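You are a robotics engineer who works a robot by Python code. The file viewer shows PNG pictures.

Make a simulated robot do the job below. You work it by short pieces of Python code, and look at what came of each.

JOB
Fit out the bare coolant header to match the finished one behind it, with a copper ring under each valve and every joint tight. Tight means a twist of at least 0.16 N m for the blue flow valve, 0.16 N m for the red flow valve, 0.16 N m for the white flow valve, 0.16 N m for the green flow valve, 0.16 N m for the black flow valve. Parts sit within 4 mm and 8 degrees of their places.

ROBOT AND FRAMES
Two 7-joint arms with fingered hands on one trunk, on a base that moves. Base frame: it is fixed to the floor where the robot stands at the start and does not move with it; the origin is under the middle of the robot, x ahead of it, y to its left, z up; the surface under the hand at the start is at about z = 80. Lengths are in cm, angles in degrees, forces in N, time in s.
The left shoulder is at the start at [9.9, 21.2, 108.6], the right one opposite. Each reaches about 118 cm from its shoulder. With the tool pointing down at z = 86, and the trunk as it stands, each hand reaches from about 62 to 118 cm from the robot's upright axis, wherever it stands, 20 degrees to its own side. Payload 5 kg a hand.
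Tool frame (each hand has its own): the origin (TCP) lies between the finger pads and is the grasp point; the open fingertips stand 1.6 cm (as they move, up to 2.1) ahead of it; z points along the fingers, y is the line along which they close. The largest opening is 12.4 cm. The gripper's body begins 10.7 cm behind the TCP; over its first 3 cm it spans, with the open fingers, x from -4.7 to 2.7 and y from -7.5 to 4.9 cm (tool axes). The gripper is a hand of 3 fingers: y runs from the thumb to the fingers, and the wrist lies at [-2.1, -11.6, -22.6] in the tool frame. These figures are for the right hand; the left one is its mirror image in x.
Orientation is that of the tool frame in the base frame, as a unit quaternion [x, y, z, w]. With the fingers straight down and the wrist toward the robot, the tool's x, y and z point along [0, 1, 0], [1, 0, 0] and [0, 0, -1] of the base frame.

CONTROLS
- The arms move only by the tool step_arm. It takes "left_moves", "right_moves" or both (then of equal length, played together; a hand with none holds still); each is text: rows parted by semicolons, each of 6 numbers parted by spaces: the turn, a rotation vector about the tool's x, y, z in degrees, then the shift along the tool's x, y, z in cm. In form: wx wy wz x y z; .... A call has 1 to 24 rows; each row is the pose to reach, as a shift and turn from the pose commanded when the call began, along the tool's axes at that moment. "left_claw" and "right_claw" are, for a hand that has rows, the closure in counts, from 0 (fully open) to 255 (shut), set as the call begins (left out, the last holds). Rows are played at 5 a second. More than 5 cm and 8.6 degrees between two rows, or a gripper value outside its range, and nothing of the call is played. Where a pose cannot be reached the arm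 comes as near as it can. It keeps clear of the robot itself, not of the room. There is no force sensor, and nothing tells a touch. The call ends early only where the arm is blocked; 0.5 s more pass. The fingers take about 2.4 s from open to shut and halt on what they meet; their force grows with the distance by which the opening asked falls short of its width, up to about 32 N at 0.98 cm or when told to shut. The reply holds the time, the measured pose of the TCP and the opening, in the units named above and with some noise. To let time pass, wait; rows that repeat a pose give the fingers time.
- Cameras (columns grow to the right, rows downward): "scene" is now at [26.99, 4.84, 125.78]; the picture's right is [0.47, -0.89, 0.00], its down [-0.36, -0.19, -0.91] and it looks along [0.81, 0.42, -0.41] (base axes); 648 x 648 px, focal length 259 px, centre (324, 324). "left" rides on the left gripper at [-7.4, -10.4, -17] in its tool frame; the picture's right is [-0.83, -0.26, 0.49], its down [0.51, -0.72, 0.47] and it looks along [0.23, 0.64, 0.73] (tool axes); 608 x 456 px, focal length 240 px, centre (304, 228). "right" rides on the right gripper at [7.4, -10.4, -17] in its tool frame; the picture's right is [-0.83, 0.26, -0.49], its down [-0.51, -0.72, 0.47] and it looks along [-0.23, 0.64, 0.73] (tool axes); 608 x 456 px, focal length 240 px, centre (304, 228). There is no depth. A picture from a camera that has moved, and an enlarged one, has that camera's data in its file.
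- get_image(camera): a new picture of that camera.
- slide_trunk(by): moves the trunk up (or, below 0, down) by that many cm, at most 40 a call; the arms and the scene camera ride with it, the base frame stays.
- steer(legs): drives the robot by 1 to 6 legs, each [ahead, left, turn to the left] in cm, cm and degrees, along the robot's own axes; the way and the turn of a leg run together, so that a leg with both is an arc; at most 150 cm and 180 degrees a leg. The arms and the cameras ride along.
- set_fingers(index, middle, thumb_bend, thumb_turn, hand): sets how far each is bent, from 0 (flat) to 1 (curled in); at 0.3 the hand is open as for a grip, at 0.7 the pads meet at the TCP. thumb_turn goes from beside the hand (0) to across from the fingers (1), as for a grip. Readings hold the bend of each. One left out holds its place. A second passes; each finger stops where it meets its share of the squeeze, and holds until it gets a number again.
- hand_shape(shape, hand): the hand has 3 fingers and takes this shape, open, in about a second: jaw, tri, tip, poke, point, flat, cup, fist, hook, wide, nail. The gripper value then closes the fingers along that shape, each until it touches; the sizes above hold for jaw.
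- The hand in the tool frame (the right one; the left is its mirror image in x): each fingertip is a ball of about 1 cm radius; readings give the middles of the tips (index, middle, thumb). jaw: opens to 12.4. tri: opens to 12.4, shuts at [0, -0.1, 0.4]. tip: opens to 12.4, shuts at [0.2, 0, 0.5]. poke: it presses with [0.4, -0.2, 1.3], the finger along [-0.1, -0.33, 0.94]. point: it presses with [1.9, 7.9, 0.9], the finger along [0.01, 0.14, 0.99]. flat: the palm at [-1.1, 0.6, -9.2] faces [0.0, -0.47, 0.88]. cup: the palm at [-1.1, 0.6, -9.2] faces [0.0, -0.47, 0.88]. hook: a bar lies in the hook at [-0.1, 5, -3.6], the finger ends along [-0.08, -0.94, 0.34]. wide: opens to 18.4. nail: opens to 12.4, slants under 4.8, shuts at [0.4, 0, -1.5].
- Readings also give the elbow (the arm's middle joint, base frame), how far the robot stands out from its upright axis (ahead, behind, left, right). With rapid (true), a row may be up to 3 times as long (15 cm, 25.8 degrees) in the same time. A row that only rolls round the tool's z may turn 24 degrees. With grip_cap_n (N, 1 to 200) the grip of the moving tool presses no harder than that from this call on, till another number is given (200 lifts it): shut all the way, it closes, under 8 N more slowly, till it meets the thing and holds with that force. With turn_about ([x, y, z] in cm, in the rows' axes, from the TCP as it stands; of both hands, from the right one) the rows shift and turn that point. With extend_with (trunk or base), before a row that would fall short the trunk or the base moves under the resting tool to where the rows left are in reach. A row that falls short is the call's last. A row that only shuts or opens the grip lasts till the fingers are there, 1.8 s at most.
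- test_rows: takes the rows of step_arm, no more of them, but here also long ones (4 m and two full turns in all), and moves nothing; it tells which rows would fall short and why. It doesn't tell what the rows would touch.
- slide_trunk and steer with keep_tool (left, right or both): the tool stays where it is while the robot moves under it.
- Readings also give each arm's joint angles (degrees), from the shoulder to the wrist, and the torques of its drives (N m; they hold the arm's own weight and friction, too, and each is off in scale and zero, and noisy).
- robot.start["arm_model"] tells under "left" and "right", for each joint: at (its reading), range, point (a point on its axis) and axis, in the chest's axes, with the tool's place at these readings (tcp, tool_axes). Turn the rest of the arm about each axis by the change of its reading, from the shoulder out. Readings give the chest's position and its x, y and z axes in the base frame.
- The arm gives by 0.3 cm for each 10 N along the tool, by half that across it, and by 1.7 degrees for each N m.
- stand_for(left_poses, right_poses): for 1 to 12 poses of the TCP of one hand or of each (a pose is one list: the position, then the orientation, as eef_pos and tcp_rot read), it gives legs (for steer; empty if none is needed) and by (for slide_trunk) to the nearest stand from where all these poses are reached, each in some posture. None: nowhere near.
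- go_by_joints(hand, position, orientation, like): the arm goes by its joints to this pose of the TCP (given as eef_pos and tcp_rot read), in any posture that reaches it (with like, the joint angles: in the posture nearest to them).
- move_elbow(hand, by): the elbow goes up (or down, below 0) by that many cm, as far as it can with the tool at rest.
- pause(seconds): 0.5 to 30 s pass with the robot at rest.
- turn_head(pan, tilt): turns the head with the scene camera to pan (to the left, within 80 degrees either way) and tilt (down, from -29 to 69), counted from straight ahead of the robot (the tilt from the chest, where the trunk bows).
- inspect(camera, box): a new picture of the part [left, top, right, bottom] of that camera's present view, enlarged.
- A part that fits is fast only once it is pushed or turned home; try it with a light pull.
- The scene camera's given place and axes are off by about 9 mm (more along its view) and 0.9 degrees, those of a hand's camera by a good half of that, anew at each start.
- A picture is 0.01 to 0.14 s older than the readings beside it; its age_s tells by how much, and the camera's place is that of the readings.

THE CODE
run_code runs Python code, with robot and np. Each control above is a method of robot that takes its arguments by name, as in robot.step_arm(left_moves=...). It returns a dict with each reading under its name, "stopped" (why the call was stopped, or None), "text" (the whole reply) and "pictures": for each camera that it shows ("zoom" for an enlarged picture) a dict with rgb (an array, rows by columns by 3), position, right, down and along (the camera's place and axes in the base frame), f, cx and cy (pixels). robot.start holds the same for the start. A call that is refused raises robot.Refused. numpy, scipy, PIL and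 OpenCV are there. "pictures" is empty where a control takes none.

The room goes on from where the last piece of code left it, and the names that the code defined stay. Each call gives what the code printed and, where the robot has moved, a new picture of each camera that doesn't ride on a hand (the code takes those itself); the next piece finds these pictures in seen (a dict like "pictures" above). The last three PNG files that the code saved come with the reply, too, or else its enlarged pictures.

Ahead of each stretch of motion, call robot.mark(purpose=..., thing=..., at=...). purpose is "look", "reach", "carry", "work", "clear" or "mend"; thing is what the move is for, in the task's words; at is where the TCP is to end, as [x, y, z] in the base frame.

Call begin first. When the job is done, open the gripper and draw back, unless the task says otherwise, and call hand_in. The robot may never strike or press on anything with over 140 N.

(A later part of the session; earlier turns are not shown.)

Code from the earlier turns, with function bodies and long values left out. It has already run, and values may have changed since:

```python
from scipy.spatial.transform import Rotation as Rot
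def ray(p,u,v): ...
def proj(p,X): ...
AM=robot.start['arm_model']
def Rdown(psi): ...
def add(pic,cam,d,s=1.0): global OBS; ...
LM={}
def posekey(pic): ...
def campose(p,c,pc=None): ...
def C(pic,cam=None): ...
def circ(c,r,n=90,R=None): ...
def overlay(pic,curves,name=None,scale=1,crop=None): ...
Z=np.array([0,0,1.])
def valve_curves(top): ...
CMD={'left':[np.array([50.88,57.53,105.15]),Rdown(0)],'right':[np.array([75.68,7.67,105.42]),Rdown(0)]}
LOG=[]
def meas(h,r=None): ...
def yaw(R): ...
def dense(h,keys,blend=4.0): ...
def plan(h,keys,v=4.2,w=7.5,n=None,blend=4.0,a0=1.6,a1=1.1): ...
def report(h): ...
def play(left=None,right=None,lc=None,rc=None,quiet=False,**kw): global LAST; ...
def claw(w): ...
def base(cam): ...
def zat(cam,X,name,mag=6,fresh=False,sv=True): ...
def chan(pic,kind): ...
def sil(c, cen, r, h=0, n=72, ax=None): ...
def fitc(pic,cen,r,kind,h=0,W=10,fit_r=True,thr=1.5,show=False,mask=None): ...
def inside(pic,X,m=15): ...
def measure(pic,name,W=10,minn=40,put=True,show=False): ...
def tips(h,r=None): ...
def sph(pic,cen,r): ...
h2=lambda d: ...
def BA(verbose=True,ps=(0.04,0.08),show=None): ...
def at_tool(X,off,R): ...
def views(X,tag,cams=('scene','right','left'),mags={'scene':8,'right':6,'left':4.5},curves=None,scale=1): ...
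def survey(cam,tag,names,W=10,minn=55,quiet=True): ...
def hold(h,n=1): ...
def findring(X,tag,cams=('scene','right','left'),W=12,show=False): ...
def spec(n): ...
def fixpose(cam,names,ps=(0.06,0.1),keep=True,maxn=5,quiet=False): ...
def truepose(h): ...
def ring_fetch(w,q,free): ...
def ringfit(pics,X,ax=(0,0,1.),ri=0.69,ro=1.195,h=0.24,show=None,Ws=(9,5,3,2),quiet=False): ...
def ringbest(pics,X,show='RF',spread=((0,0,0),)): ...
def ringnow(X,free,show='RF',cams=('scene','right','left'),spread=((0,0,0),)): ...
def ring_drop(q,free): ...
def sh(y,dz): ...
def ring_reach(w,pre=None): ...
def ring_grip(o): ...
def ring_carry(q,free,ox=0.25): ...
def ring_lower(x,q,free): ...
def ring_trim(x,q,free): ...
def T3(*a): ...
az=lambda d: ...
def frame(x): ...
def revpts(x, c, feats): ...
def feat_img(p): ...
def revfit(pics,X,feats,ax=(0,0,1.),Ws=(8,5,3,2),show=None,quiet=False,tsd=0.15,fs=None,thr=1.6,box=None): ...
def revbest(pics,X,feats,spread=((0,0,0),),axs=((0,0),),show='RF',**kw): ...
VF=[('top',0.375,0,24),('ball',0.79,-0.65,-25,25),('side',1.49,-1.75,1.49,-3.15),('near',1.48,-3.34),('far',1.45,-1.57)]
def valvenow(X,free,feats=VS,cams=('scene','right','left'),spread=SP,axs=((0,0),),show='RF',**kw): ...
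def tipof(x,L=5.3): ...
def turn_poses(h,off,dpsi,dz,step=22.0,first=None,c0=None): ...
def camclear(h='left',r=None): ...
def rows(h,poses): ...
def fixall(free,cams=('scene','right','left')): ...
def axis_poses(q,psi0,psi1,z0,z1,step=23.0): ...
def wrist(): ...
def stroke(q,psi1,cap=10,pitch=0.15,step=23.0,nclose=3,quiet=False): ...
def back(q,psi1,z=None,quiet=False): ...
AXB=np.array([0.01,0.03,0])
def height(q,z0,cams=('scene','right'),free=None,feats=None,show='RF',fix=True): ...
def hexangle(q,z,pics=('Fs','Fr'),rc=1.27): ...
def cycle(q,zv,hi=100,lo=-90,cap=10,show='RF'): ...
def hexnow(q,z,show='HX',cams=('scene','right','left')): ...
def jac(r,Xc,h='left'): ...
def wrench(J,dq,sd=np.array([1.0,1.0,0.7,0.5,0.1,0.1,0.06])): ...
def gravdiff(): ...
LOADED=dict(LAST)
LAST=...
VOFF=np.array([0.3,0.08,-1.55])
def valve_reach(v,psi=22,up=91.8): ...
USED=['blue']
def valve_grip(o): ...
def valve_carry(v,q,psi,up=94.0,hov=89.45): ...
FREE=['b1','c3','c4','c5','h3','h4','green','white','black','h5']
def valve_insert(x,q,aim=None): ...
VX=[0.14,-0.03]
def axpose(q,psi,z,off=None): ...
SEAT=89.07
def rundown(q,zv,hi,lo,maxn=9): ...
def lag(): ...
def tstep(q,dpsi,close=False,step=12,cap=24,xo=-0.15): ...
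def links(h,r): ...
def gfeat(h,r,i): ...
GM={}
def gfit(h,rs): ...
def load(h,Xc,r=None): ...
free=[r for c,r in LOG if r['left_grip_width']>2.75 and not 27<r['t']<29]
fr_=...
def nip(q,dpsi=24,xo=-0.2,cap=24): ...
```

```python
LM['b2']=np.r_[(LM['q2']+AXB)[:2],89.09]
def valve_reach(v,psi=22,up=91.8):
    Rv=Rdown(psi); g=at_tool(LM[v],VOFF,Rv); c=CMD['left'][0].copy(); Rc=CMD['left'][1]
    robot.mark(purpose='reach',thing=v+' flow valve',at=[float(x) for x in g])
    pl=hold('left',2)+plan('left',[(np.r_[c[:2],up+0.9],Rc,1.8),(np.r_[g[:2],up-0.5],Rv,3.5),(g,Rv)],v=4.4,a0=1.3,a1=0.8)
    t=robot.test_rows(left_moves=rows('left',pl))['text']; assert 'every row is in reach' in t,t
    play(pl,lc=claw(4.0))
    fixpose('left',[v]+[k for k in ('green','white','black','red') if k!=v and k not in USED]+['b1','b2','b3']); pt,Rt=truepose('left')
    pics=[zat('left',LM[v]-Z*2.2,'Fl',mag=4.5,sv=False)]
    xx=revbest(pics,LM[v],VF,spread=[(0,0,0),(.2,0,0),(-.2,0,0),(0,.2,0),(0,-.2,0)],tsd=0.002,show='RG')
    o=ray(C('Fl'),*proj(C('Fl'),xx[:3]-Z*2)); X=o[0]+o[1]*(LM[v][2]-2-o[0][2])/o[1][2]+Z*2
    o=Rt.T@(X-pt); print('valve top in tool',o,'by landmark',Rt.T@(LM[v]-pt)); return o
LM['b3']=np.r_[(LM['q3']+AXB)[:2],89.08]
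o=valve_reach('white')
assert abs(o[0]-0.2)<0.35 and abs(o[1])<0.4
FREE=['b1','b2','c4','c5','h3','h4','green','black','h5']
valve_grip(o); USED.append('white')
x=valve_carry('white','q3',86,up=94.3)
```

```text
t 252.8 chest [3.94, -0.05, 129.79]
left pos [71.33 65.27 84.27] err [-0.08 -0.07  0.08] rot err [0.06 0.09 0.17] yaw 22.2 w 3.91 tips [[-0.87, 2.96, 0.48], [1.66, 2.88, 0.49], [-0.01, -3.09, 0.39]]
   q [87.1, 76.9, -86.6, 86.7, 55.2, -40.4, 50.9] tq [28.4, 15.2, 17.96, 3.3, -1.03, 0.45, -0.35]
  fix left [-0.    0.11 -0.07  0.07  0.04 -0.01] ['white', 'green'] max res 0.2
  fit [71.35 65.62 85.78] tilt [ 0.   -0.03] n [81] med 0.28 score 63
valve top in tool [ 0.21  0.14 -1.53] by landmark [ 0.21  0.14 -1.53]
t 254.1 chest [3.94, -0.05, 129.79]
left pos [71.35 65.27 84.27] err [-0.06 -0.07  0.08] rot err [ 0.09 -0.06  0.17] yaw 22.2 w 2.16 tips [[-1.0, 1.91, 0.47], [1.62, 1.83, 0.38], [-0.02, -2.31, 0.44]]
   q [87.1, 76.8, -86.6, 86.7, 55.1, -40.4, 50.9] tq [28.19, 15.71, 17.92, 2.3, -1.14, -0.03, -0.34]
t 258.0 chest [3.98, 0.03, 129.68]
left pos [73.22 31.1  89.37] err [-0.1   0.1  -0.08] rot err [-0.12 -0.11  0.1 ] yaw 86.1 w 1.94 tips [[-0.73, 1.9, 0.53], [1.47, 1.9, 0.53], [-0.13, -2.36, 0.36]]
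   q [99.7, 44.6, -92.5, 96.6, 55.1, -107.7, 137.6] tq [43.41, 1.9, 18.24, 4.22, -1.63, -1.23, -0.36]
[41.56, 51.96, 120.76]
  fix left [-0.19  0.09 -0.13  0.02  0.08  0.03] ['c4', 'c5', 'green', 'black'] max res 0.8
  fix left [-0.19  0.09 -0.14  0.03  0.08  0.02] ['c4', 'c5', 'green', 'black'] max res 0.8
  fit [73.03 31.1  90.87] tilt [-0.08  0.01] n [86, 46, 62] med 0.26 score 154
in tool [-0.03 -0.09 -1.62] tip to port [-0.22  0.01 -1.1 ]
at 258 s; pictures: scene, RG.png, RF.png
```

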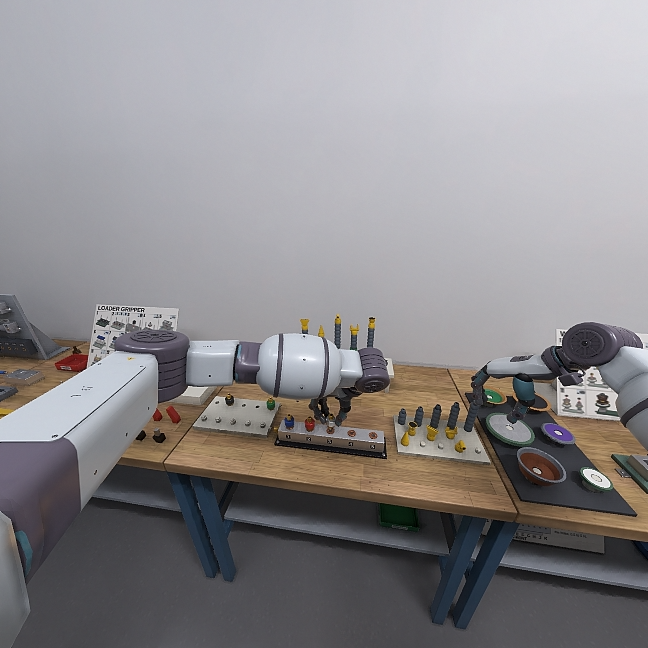

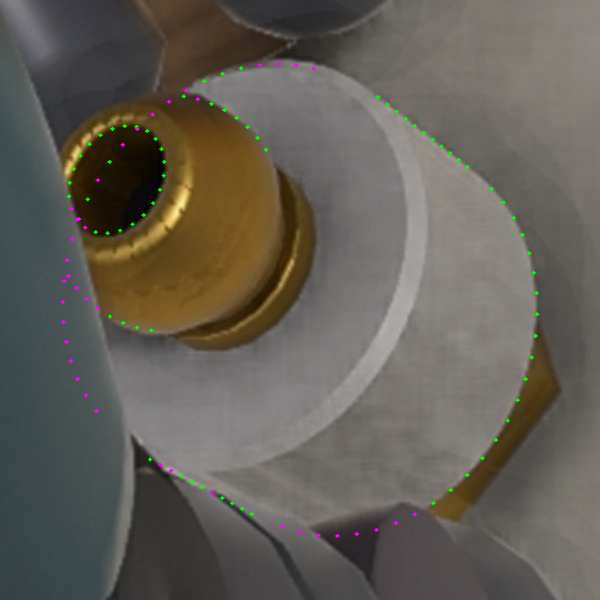

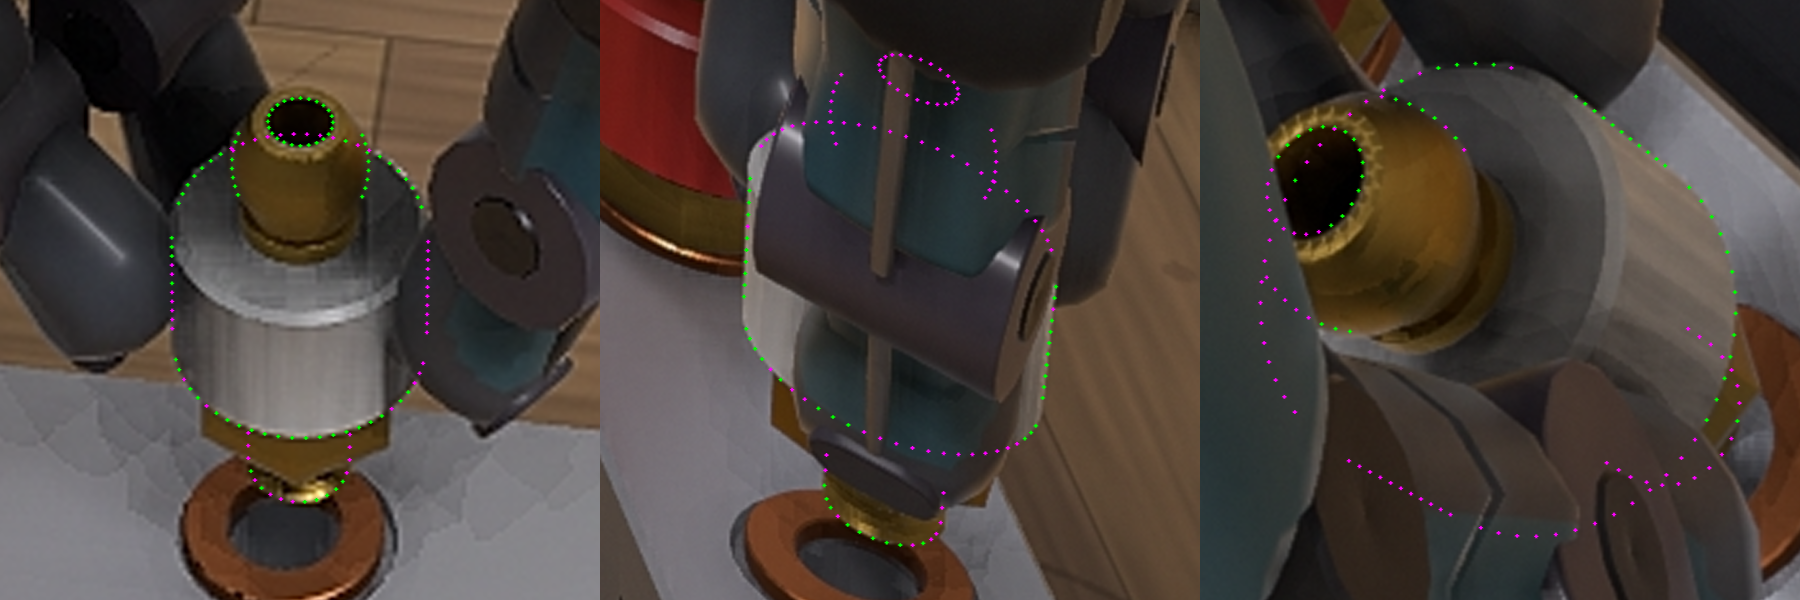

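```python
x=valve_insert(x,'q3',aim=LM['q3']+[0.02,0.06,0])
```

```text
t 259.3 chest [3.93, 0.05, 129.61]
left pos [73.1  30.98 88.16] err [-0.02 -0.09  0.13] rot err [-0.12 -0.11 -0.01] yaw 86.0 w 1.94 tips [[-0.73, 1.9, 0.53], [1.47, 1.9, 0.53], [-0.13, -2.36, 0.36]]
   q [98.9, 44.5, -93.3, 96.2, 54.6, -106.5, 138.1] tq [41.85, 1.45, 16.78, 2.88, -1.43, -0.99, -0.36]
  fix left [-0.12  0.14 -0.04  0.07  0.07 -0.08] ['c4', 'c5', 'green', 'black'] max res 0.7
  fit [72.83 31.14 89.6 ] tilt [ 0.07 -0.06] n [73, 35, 57] med 0.35 score 128
tip from port [ 0.01  0.03 -0.16]
[72.97 31.15 88.14] [ 0.14 -0.03 -1.46]
at 259 s; pictures: scene, RF.png
```

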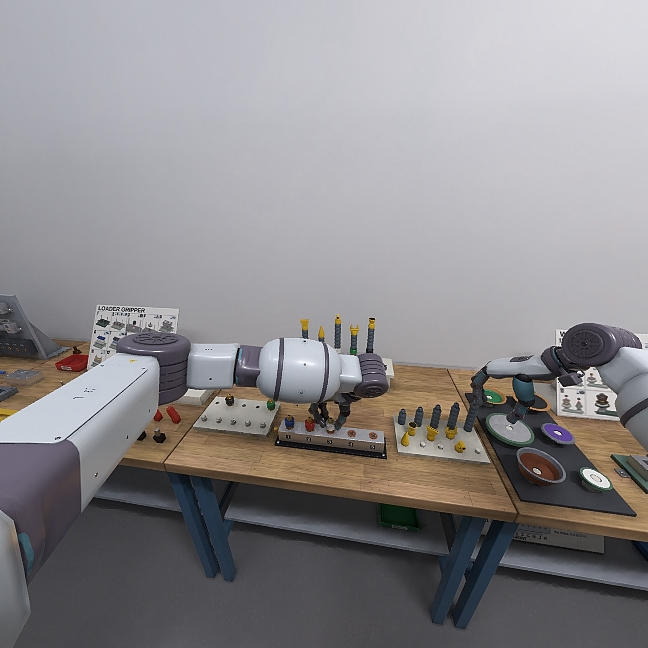

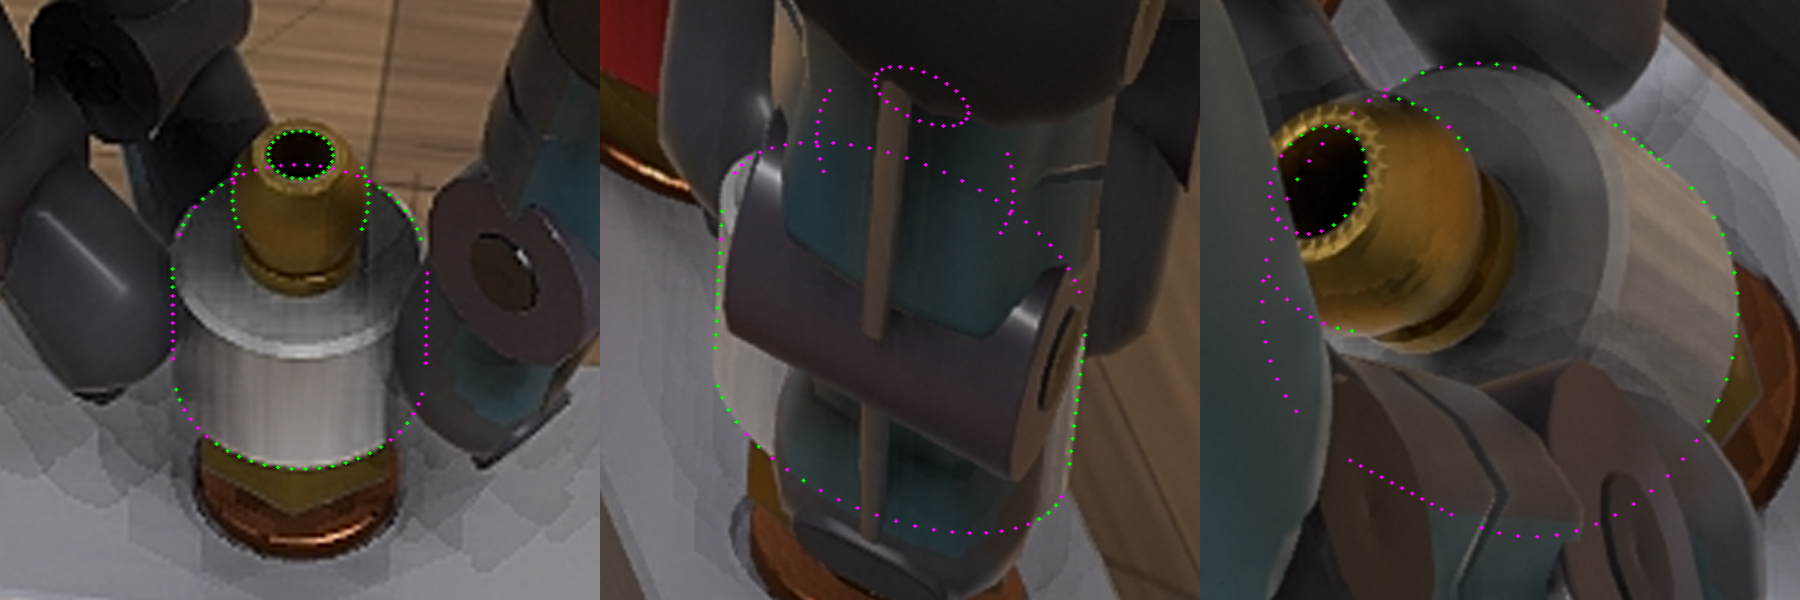

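```python
robot.mark(purpose='work',thing='white flow valve',at=[float(v) for v in axpose('q3',-88,87.9)[0]])
pl=axis_poses('q3',86,-90,CMD['left'][0][2],CMD['left'][0][2]-0.06); t=robot.test_rows(left_moves=rows('left',pl))['text']; assert 'every row' in t,t
r=stroke('q3',-90,nclose=0,pitch=0.135)
zv=rundown('q3',89.54,91,-90,maxn=4)
```

```text
t 262.2 chest [3.92, 0.04, 129.57]
left pos [72.47 31.2  87.98] err [-0.21  0.14  0.02] rot err [ 0.   -0.11 -0.23] yaw -90.2 w 2.02 tips [[-0.86, 1.71, 0.56], [1.64, 1.9, 0.54], [-0.09, -2.29, 0.31]]
   q [93.4, 55.7, -83.8, 81.6, 117.1, -65.5, -75.4] tq [42.02, 7.28, 18.61, 3.31, 0.14, 0.64, -0.6]
   elbow [34.49, 58.62, 119.65] cam (-7.1, 8.5)
   elbow [41.2, 51.59, 117.69] cam (0.0, 11.1)
  height [89.56, 89.57] -> 89.56 above seat 0.60
   t 266.2 left to turn 1307 err [-0.   -0.06  0.08]
   elbow [33.78, 58.42, 117.98] cam (-7.4, 8.3)
   err [-0.17  0.06  0.1 ] w 2.23 [[-0.74, 1.92, 0.52], [1.45, 1.9, 0.48], [-0.03, -2.22, 0.31]]
   elbow [40.97, 51.16, 116.15] cam (0.0, 11.1)
  height [89.49, 89.5] -> 89.50 above seat 0.54
   t 274.4 left to turn 1136 err [-0.04  0.1   0.09]
   elbow [33.87, 58.39, 117.04] cam (-7.5, 8.1)
   err [-0.17 -0.08  0.  ] w 2.27 [[-0.71, 1.93, 0.55], [1.6, 1.91, 0.48], [-0.14, -2.3, 0.24]]
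   elbow [40.28, 51.22, 113.91] cam (0.0, 11.1)
  height [89.42, 89.43] -> 89.42 above seat 0.46
   t 282.7 left to turn 939 err [ 0.1  -0.01  0.01]
   elbow [33.77, 58.44, 116.5] cam (-7.6, 8.1)
   err [-0.13  0.14  0.04] w 2.26 [[-0.95, 1.89, 0.4], [1.49, 1.96, 0.54], [-0.19, -2.2, 0.32]]
   elbow [40.27, 50.99, 113.76] cam (0.0, 11.1)
  height [89.36, 89.37] -> 89.37 above seat 0.41
   t 290.5 left to turn 795 err [ 0.16 -0.    0.05]
   elbow [33.68, 58.39, 116.53] cam (-7.6, 8.1)
   err [-0.07  0.06  0.01] w 2.16 [[-0.94, 1.96, 0.51], [1.57, 1.84, 0.49], [-0.1, -2.36, 0.3]]
at 294 s; pictures: scene, RF.png
```

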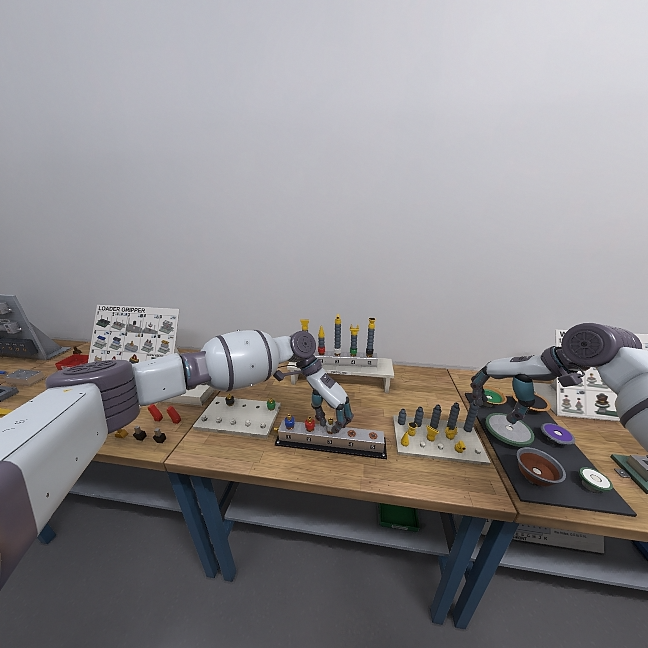

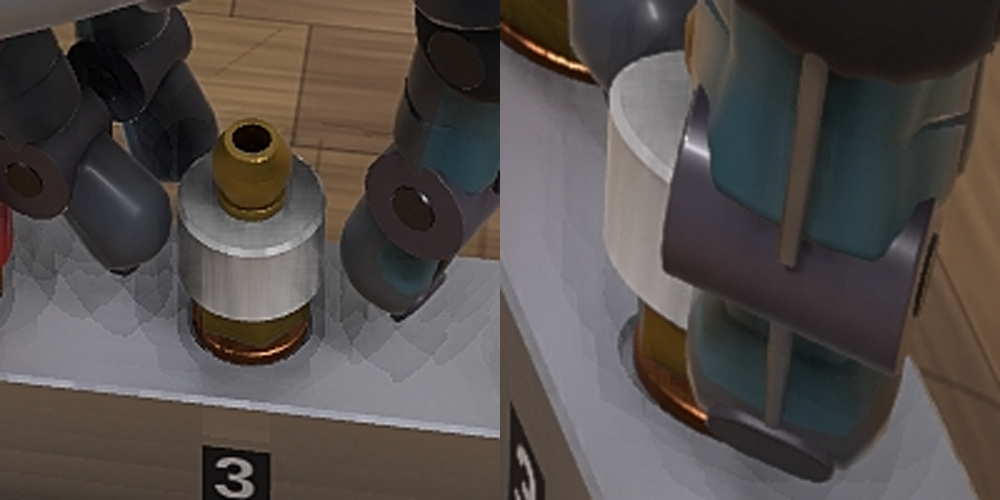

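```python
zv=rundown('q3',zv,91,-90,maxn=5); print(zv,yaw(CMD['left'][1]))
```

```text
elbow [40.21, 50.94, 113.71] cam (0.0, 11.1)
  height [89.29, 89.31] -> 89.30 above seat 0.34
   t 298.3 left to turn 624 err [ 0.09 -0.33 -0.02]
   elbow [33.48, 58.39, 116.82] cam (-7.5, 8.1)
   err [-0.21  0.12 -0.01] w 2.11 [[-0.91, 1.79, 0.53], [1.58, 1.9, 0.45], [-0.19, -2.22, 0.26]]
   elbow [40.07, 50.74, 113.55] cam (0.0, 11.1)
  height [89.22, 89.24] -> 89.23 above seat 0.27
   t 305.8 left to turn 427 err [-0.02 -0.09 -0.  ]
   elbow [33.72, 58.27, 116.51] cam (-7.5, 8.1)
   err [-0.22  0.02 -0.03] w 2.18 [[-0.86, 1.89, 0.42], [1.47, 1.94, 0.39], [-0.13, -2.26, 0.26]]
   elbow [40.1, 50.61, 113.64] cam (0.0, 11.1)
  height [89.16, 89.18] -> 89.17 above seat 0.21
   t 313.8 left to turn 256 err [-0.04 -0.02  0.04]
   elbow [33.72, 58.39, 116.38] cam (-7.6, 8.1)
   err [-0.18  0.12  0.03] w 2.22 [[-0.88, 1.94, 0.43], [1.52, 1.74, 0.45], [-0.39, -2.22, 0.36]]
   elbow [40.32, 50.64, 113.62] cam (0.0, 11.1)
  height [89.09, 89.1] -> 89.09 above seat 0.13
   t 321.8 left to turn 59 err [ 0.14 -0.03 -0.  ]
89.09200000000004 91.0
at 322 s; pictures: scene, RF.png
```

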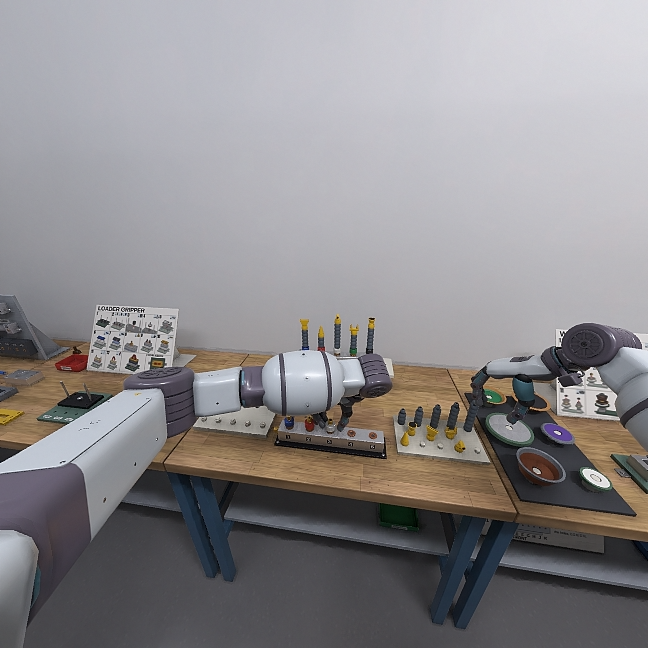

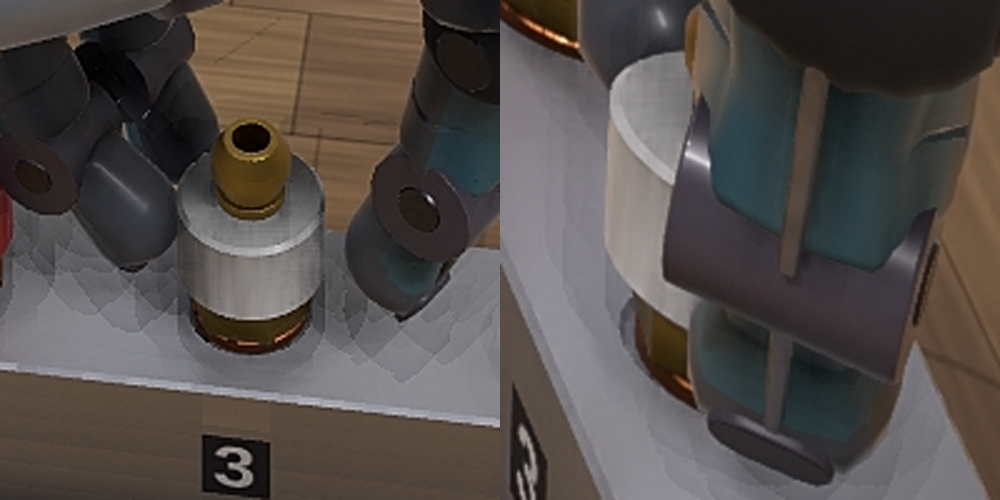

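```python
a0=hexnow('q3',89.09,show='HX0'); print('free lag %.2f'%lag(),load('left',np.r_[LM['q3'][:2],86.9]))
robot.mark(purpose='work',thing='white flow valve',at=[float(v) for v in axpose('q3',40,CMD['left'][0][2])[0]])
tstep('q3',45,close=True,step=12,xo=-0.2); print('load',load('left',np.r_[LM['q3'][:2],86.9]))
a1=hexnow('q3',89.08,show='HX1'); pt,Rt=truepose('left'); print(Rt.T@(LM['b3']-pt))
```

```text
fix left [-0.22  0.13 -0.22 -0.05  0.04  0.05] ['c4', 'c5', 'green', 'black'] max res 0.8
  fit [72.83 31.15 89.08] tilt [ 0.23 -0.15] n [87, 39, 52] med 0.32 score 149
  hex [(41.5, 1.6), (44.0, 2.4), (51.0, 1.7)] -> 43.5
free lag -0.31 [-3.85  2.19  0.47 -0.04  0.03  0.12]
  psi 46 lag 0.21 err [ 0.13 -0.24  0.02] w 2.2 [[-0.92, 1.96, 0.54], [1.58, 1.94, 0.49], [-0.75, -1.92, 0.32]] wrist [-1.46 -2.7  -0.98] None
load [-3.98  7.65 -2.42  0.01  0.01 -0.29]
  fix left [-0.08  0.13 -0.02  0.1   0.08  0.03] ['c5'] max res 0.1
  fit [72.8  31.13 89.08] tilt [-0.32 -0.82] n [60, 60, 30] med 0.33 score 120
  hex [(25.0, 1.7), (30.5, 1.9), (55.5, 2.5)] -> 30.5
[ 0.08  0.03 -1.47]
at 324 s; pictures: scene, HX0.png, HX1.png
```

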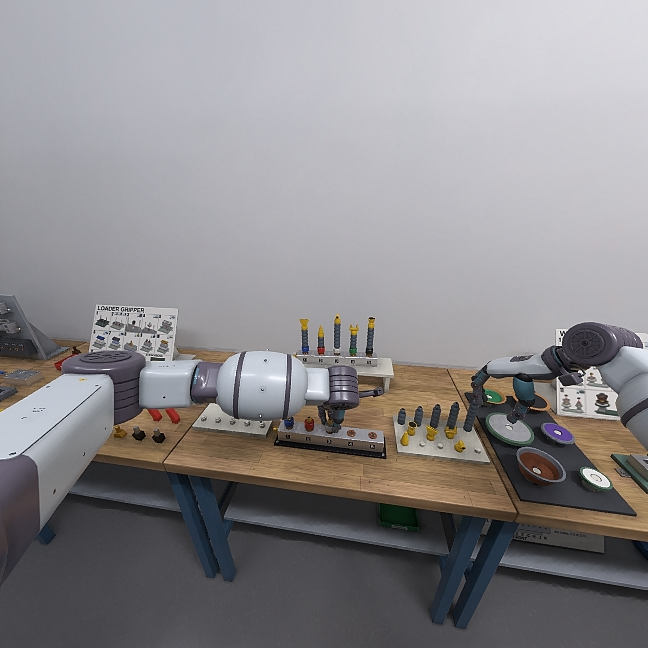

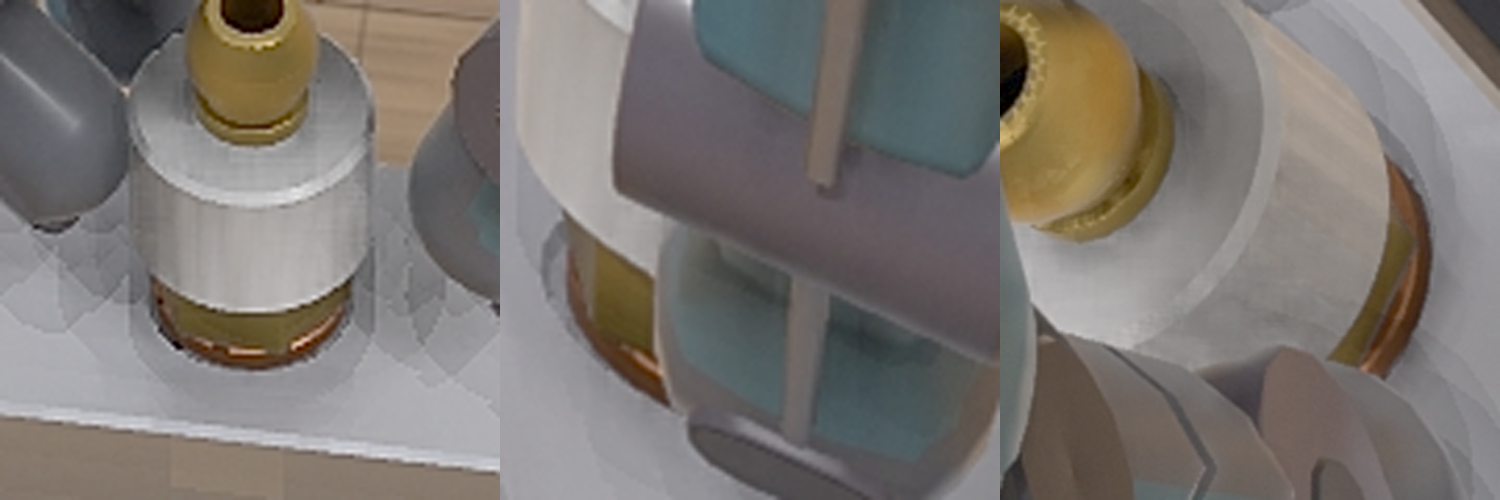

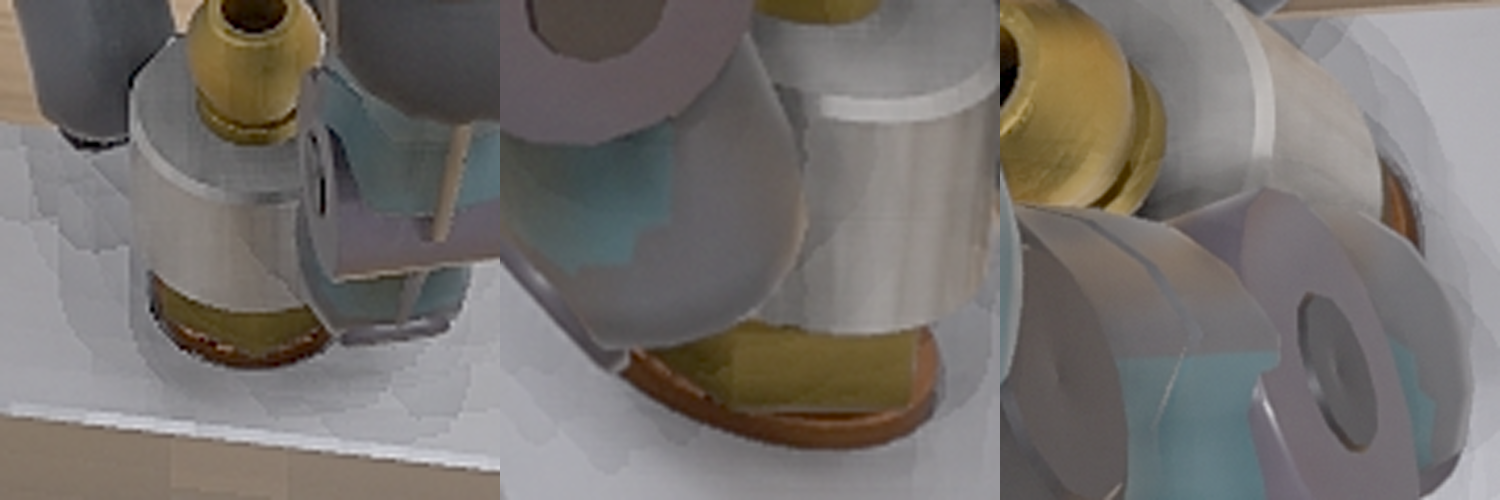

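```python
nip('q3')
```

```text
fix left [-0.01  0.06 -0.14  0.04  0.04 -0.03] ['c4', 'c5'] max res 0.4
  fit [72.82 31.13 89.08] tilt [-0.26 -0.09] n [55, 70, 63] med 0.36 score 147
  hex [(28.5, 1.8), (28.0, 1.8), (28.5, 2.8)] -> 28.0
  valve in tool [-0.08  0.04 -1.71] free lag -0.16 [ 0.85  0.77 -0.19  0.01 -0.01 -0.1 ]
  psi 22 lag 0.17 err [-0.11  0.12 -0.07] w 1.89 [[-0.8, 2.08, 0.49], [1.64, 0.96, 0.23], [-0.62, -2.25, 0.28]] wrist [-2.25  0.29 -0.41] load [ 3.25  0.77  1.79 -0.07  0.03 -0.24]
  fix left [ 0.01  0.16 -0.05 -0.02 -0.05 -0.07] ['b1', 'c5', 'h3', 'h4'] max res 0.6
  fit [72.81 31.1  89.11] tilt [-0.06 -0.22] n [30, 80, 66] med 0.31 score 135
  hex [(40.5, 1.8), (26.0, 1.6), (15.0, 1.5)] -> 39.0
at 328 s; pictures: scene, HX1.png
```

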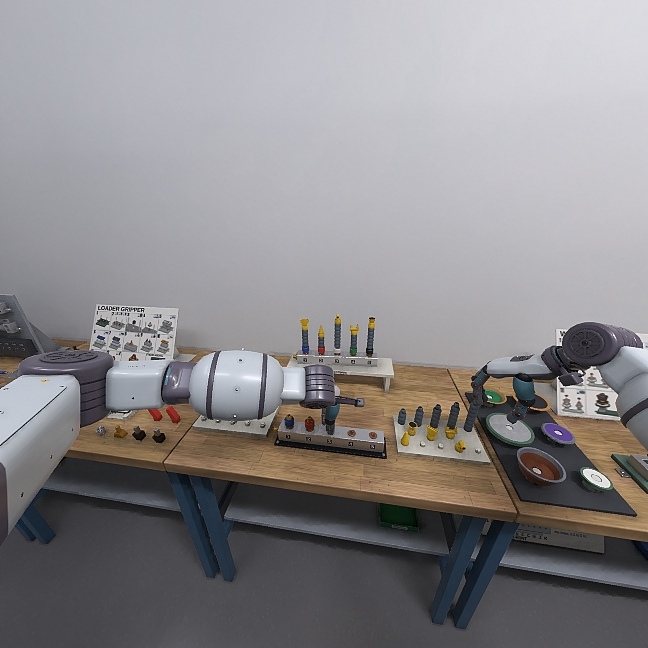

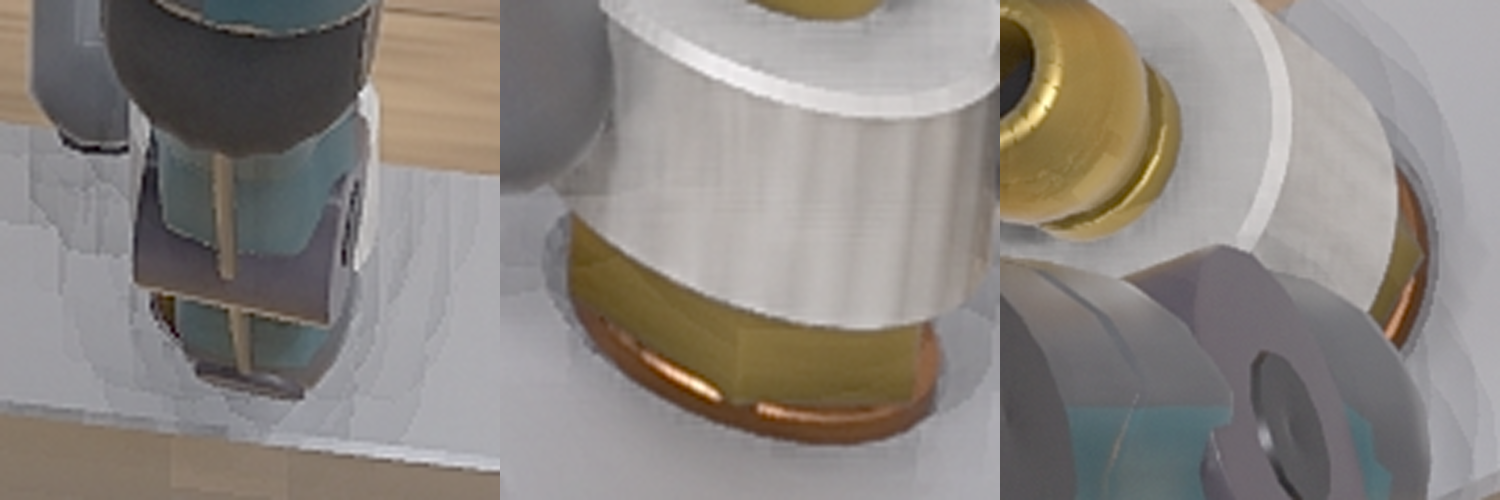

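```python
o=valve_reach('green')
assert abs(o[0]-0.2)<0.35 and abs(o[1])<0.4
FREE=['b1','b2','b3','c5','h3','h4','black','h5']
valve_grip(o); USED.append('green')
x=valve_carry('green','q4',82,up=94.3)
```

```text
t 332.3 chest [4.06, -0.07, 129.84]
left pos [74.83 55.57 84.21] err [-0.05  0.05  0.03] rot err [ 0.16  0.03 -0.08] yaw 21.9 w 4.1 tips [[-0.91, 2.94, 0.49], [1.45, 2.89, 0.45], [0.02, -3.05, 0.18]]
   q [88.1, 70.8, -86.2, 91.3, 47.4, -48.1, 61.3] tq [32.42, 13.94, 19.16, 4.24, -1.17, 0.2, -0.29]
  fix left [-0.08  0.11 -0.06  0.01  0.06 -0.03] ['green', 'black'] max res 0.3
  fit [74.79 55.74 85.85] tilt [-0.   -0.91] n [72] med 0.34 score 56
valve top in tool [ 0.1   0.15 -1.59] by landmark [ 0.11  0.15 -1.59]
t 333.6 chest [4.05, -0.07, 129.84]
left pos [74.84 55.57 84.24] err [-0.04  0.05  0.06] rot err [ 0.16  0.03 -0.08] yaw 21.9 w 2.44 tips [[-0.91, 1.88, 0.52], [1.58, 1.89, 0.38], [-0.05, -2.41, 0.25]]
   q [88.1, 70.8, -86.2, 91.3, 47.4, -48.1, 61.3] tq [31.64, 12.14, 18.19, 3.26, -1.24, 0.06, -0.45]
t 337.5 chest [3.95, -0.07, 129.66]
left pos [75.24 24.97 89.28] err [-0.21  0.01 -0.17] rot err [-0.1   0.24 -0.02] yaw 82.0 w 2.24 tips [[-0.91, 1.88, 0.52], [1.51, 1.9, 0.51], [-0.02, -2.36, 0.34]]
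   q [100.9, 38.3, -94.1, 93.4, 55.6, -107.2, 136.8] tq [46.51, 0.55, 18.42, 3.86, -1.54, -1.3, -0.32]
[44.99, 48.1, 120.63]
  fix left [-0.16  0.06 -0.02 -0.09  0.09  0.04] ['c5', 'black'] max res 0.2
  fix left [-0.16  0.06 -0.02 -0.09  0.09  0.04] ['c5', 'black'] max res 0.2
  fit [75.02 25.06 90.93] tilt [-0.97 -0.09] n [83, 36, 58] med 0.39 score 133
in tool [ 0.05  0.05 -1.68] tip to port [-0.15  0.01 -1.17]
at 337 s; pictures: scene, RG.png, RF.png
```

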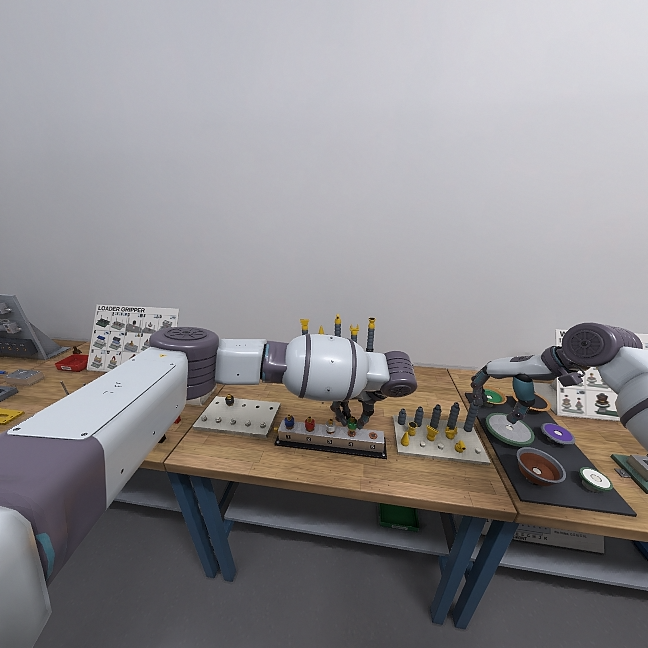

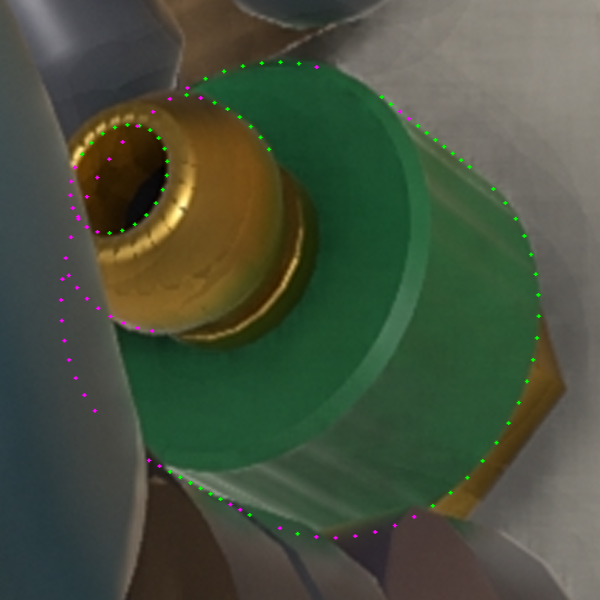

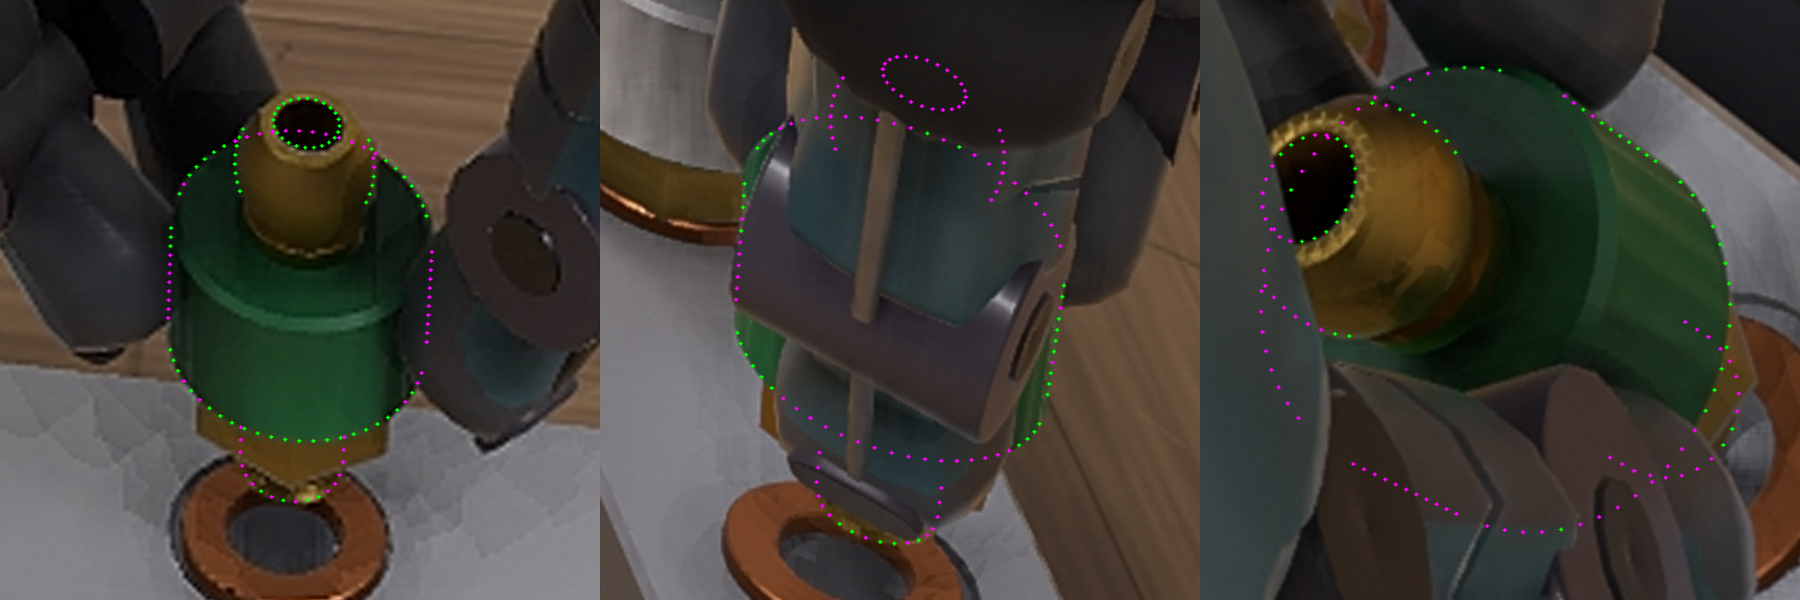

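```python
x[3]*=0.6
x=valve_insert(x,'q4',aim=LM['q4']+[-0.02,0.0,0])
xr=ringbest(['Fs','Fr','Fl'],LM['q4']+Z*0.16,show='RR'); print('ring 4',xr[:3]-LM['q4'])
```

```text
t 338.7 chest [3.95, -0.05, 129.67]
left pos [75.18 24.99 88.21] err [-0.13  0.02  0.25] rot err [-0.1   0.24 -0.02] yaw 82.0 w 2.24 tips [[-0.91, 1.88, 0.52], [1.51, 1.9, 0.51], [-0.02, -2.36, 0.34]]
   q [99.9, 38.1, -94.2, 93.0, 54.8, -106.5, 137.0] tq [45.35, 1.21, 16.17, 4.33, -1.34, -0.91, -0.27]
  fix left [-0.1   0.16  0.01 -0.    0.07 -0.04] ['c5', 'black'] max res 0.2
  fit [74.97 25.11 89.62] tilt [ 0.31 -0.25] n [76, 33, 57] med 0.29 score 136
tip from port [-0.01  0.06 -0.15]
[75.07 25.15 88.22] [ 0.09 -0.06 -1.39]
  ring [74.92 25.08 84.63] tilt [1.65 3.05] n [70, 50, 22] med 0.23 score 129
ring 4 [-0.03 -0.    0.17]
at 339 s; pictures: scene, RF.png, RR.png
```

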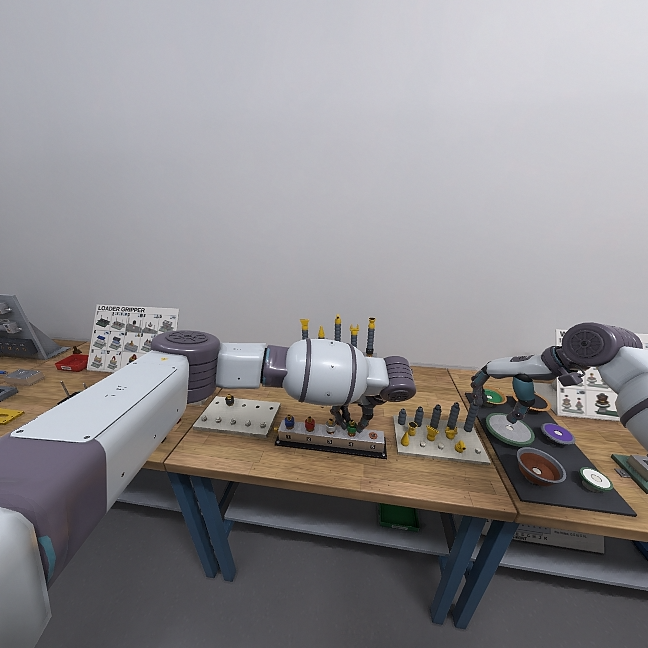

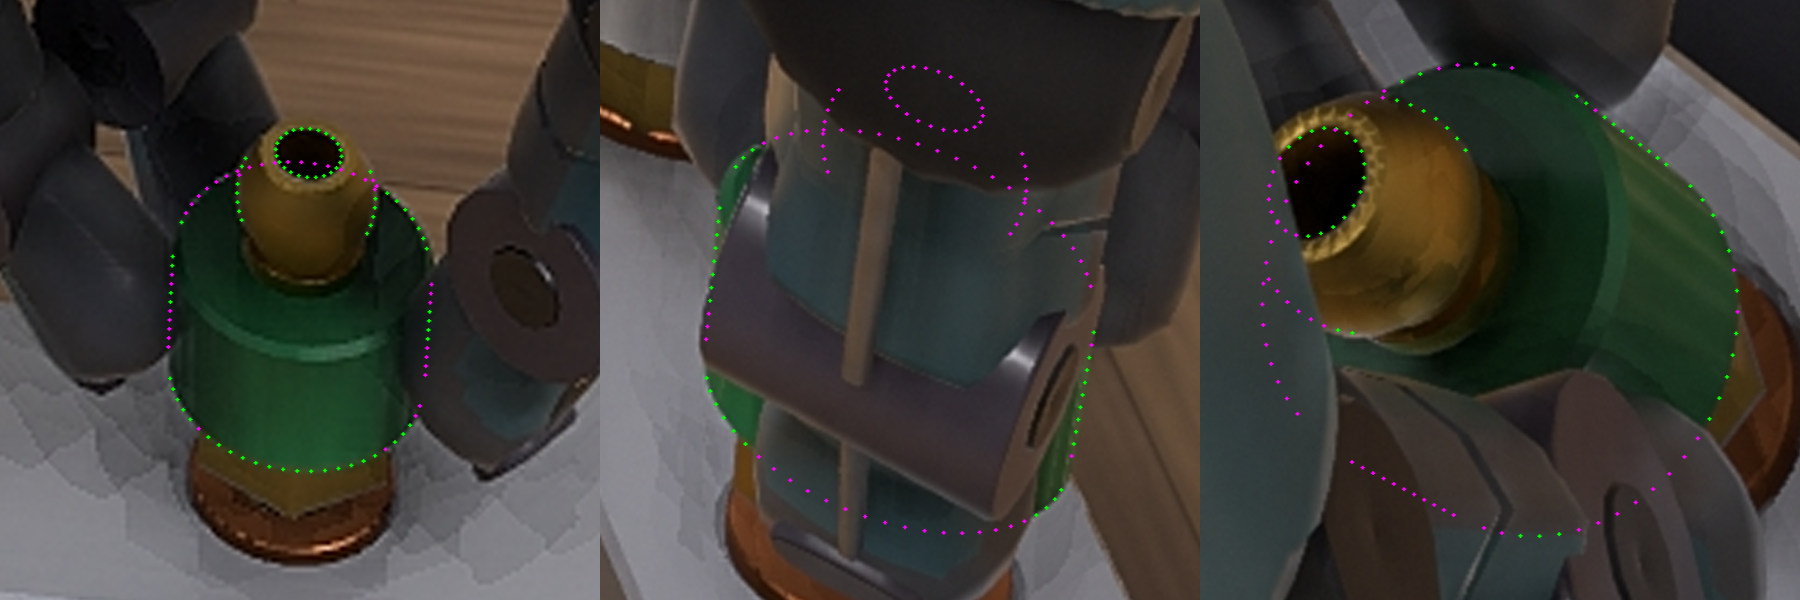

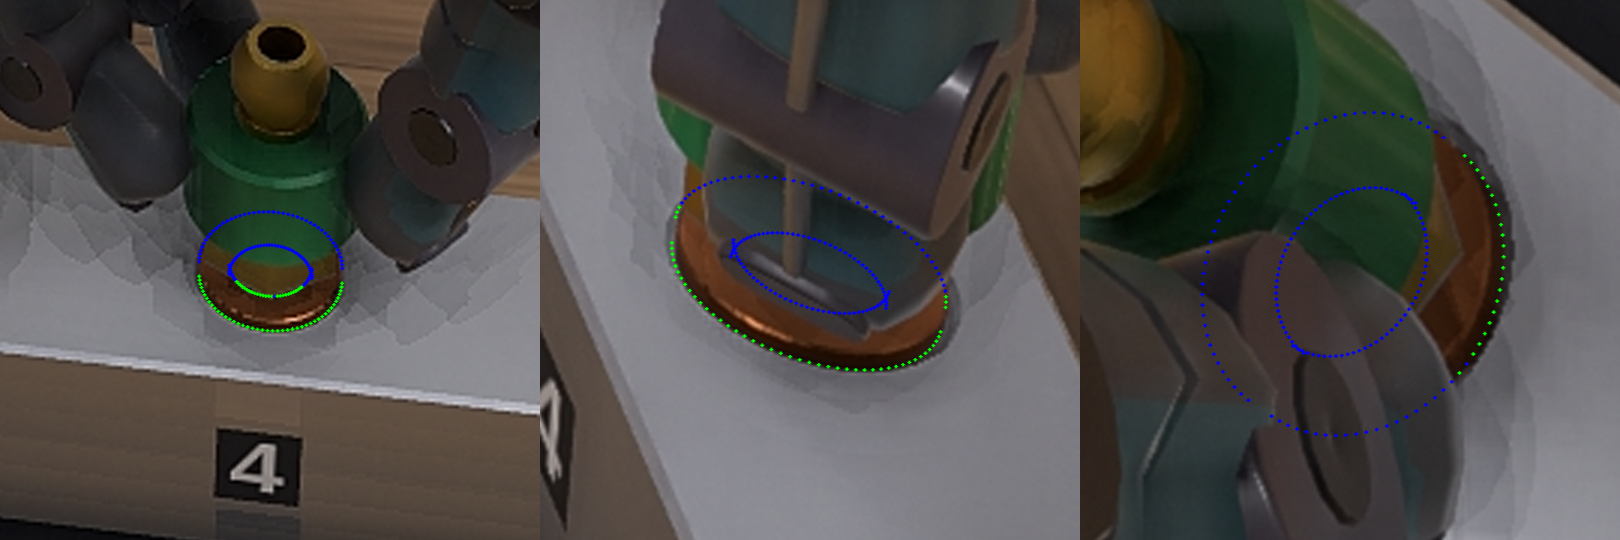

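```python
robot.mark(purpose='work',thing='green flow valve',at=[float(v) for v in axpose('q4',-92,87.9)[0]])
pl=axis_poses('q4',82,-92,CMD['left'][0][2],CMD['left'][0][2]-0.06); t=robot.test_rows(left_moves=rows('left',pl))['text']; assert 'every row' in t,t
r=stroke('q4',-92,nclose=0,pitch=0.135)
zv=rundown('q4',89.54,87,-92,maxn=4)
```

```text
t 341.6 chest [3.95, -0.04, 129.76]
left pos [74.68 25.02 87.96] err [-0.14 -0.02  0.06] rot err [-0.12 -0.23 -0.18] yaw -92.2 w 2.22 tips [[-0.78, 1.9, 0.48], [1.41, 1.77, 0.48], [-0.08, -2.32, 0.31]]
   q [92.3, 49.5, -81.0, 79.6, 113.9, -66.5, -72.5] tq [42.69, 6.13, 18.04, 4.1, 0.33, 0.1, -0.5]
   elbow [37.9, 55.09, 117.75] cam (-7.3, 8.4)
   elbow [44.77, 47.1, 118.29] cam (0.0, 11.1)
  height [89.54, 89.53] -> 89.54 above seat 0.58
   t 345.7 left to turn 1253 err [-0.06  0.05 -0.1 ]
   elbow [37.81, 55.34, 118.42] cam (-7.1, 8.5)
   err [-0.1   0.04 -0.01] w 1.88 [[-0.94, 1.94, 0.43], [1.67, 1.93, 0.48], [-0.14, -2.24, 0.43]]
   elbow [44.94, 47.27, 119.23] cam (0.0, 11.1)
  height [89.5, 89.49] -> 89.49 above seat 0.53
   t 354.3 left to turn 1109 err [ 0.02 -0.09 -0.04]
   elbow [37.82, 55.3, 118.43] cam (-7.1, 8.6)
   err [-0.17  0.08 -0.04] w 1.97 [[-0.92, 1.81, 0.5], [1.49, 2.02, 0.49], [-0.19, -2.24, 0.41]]
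   elbow [45.41, 47.1, 121.01] cam (0.0, 11.1)
  height [89.43, 89.43] -> 89.43 above seat 0.47
   t 362.6 left to turn 965 err [-0.02 -0.02  0.02]
   elbow [37.75, 55.21, 118.93] cam (-7.1, 8.6)
   err [-0.21 -0.02 -0.09] w 2.14 [[-0.93, 1.81, 0.47], [1.57, 2.02, 0.43], [-0.28, -2.27, 0.35]]
   elbow [44.58, 46.98, 117.43] cam (0.0, 11.1)
  height [89.36, 89.35] -> 89.36 above seat 0.40
   t 370.9 left to turn 768 err [-0.24 -0.14  0.12]
   elbow [37.63, 55.01, 117.83] cam (-7.2, 8.5)
   err [-0.27  0.05 -0.  ] w 2.18 [[-0.88, 1.89, 0.5], [1.49, 2.01, 0.52], [-0.11, -2.2, 0.32]]
at 375 s; pictures: scene, RF.png
```

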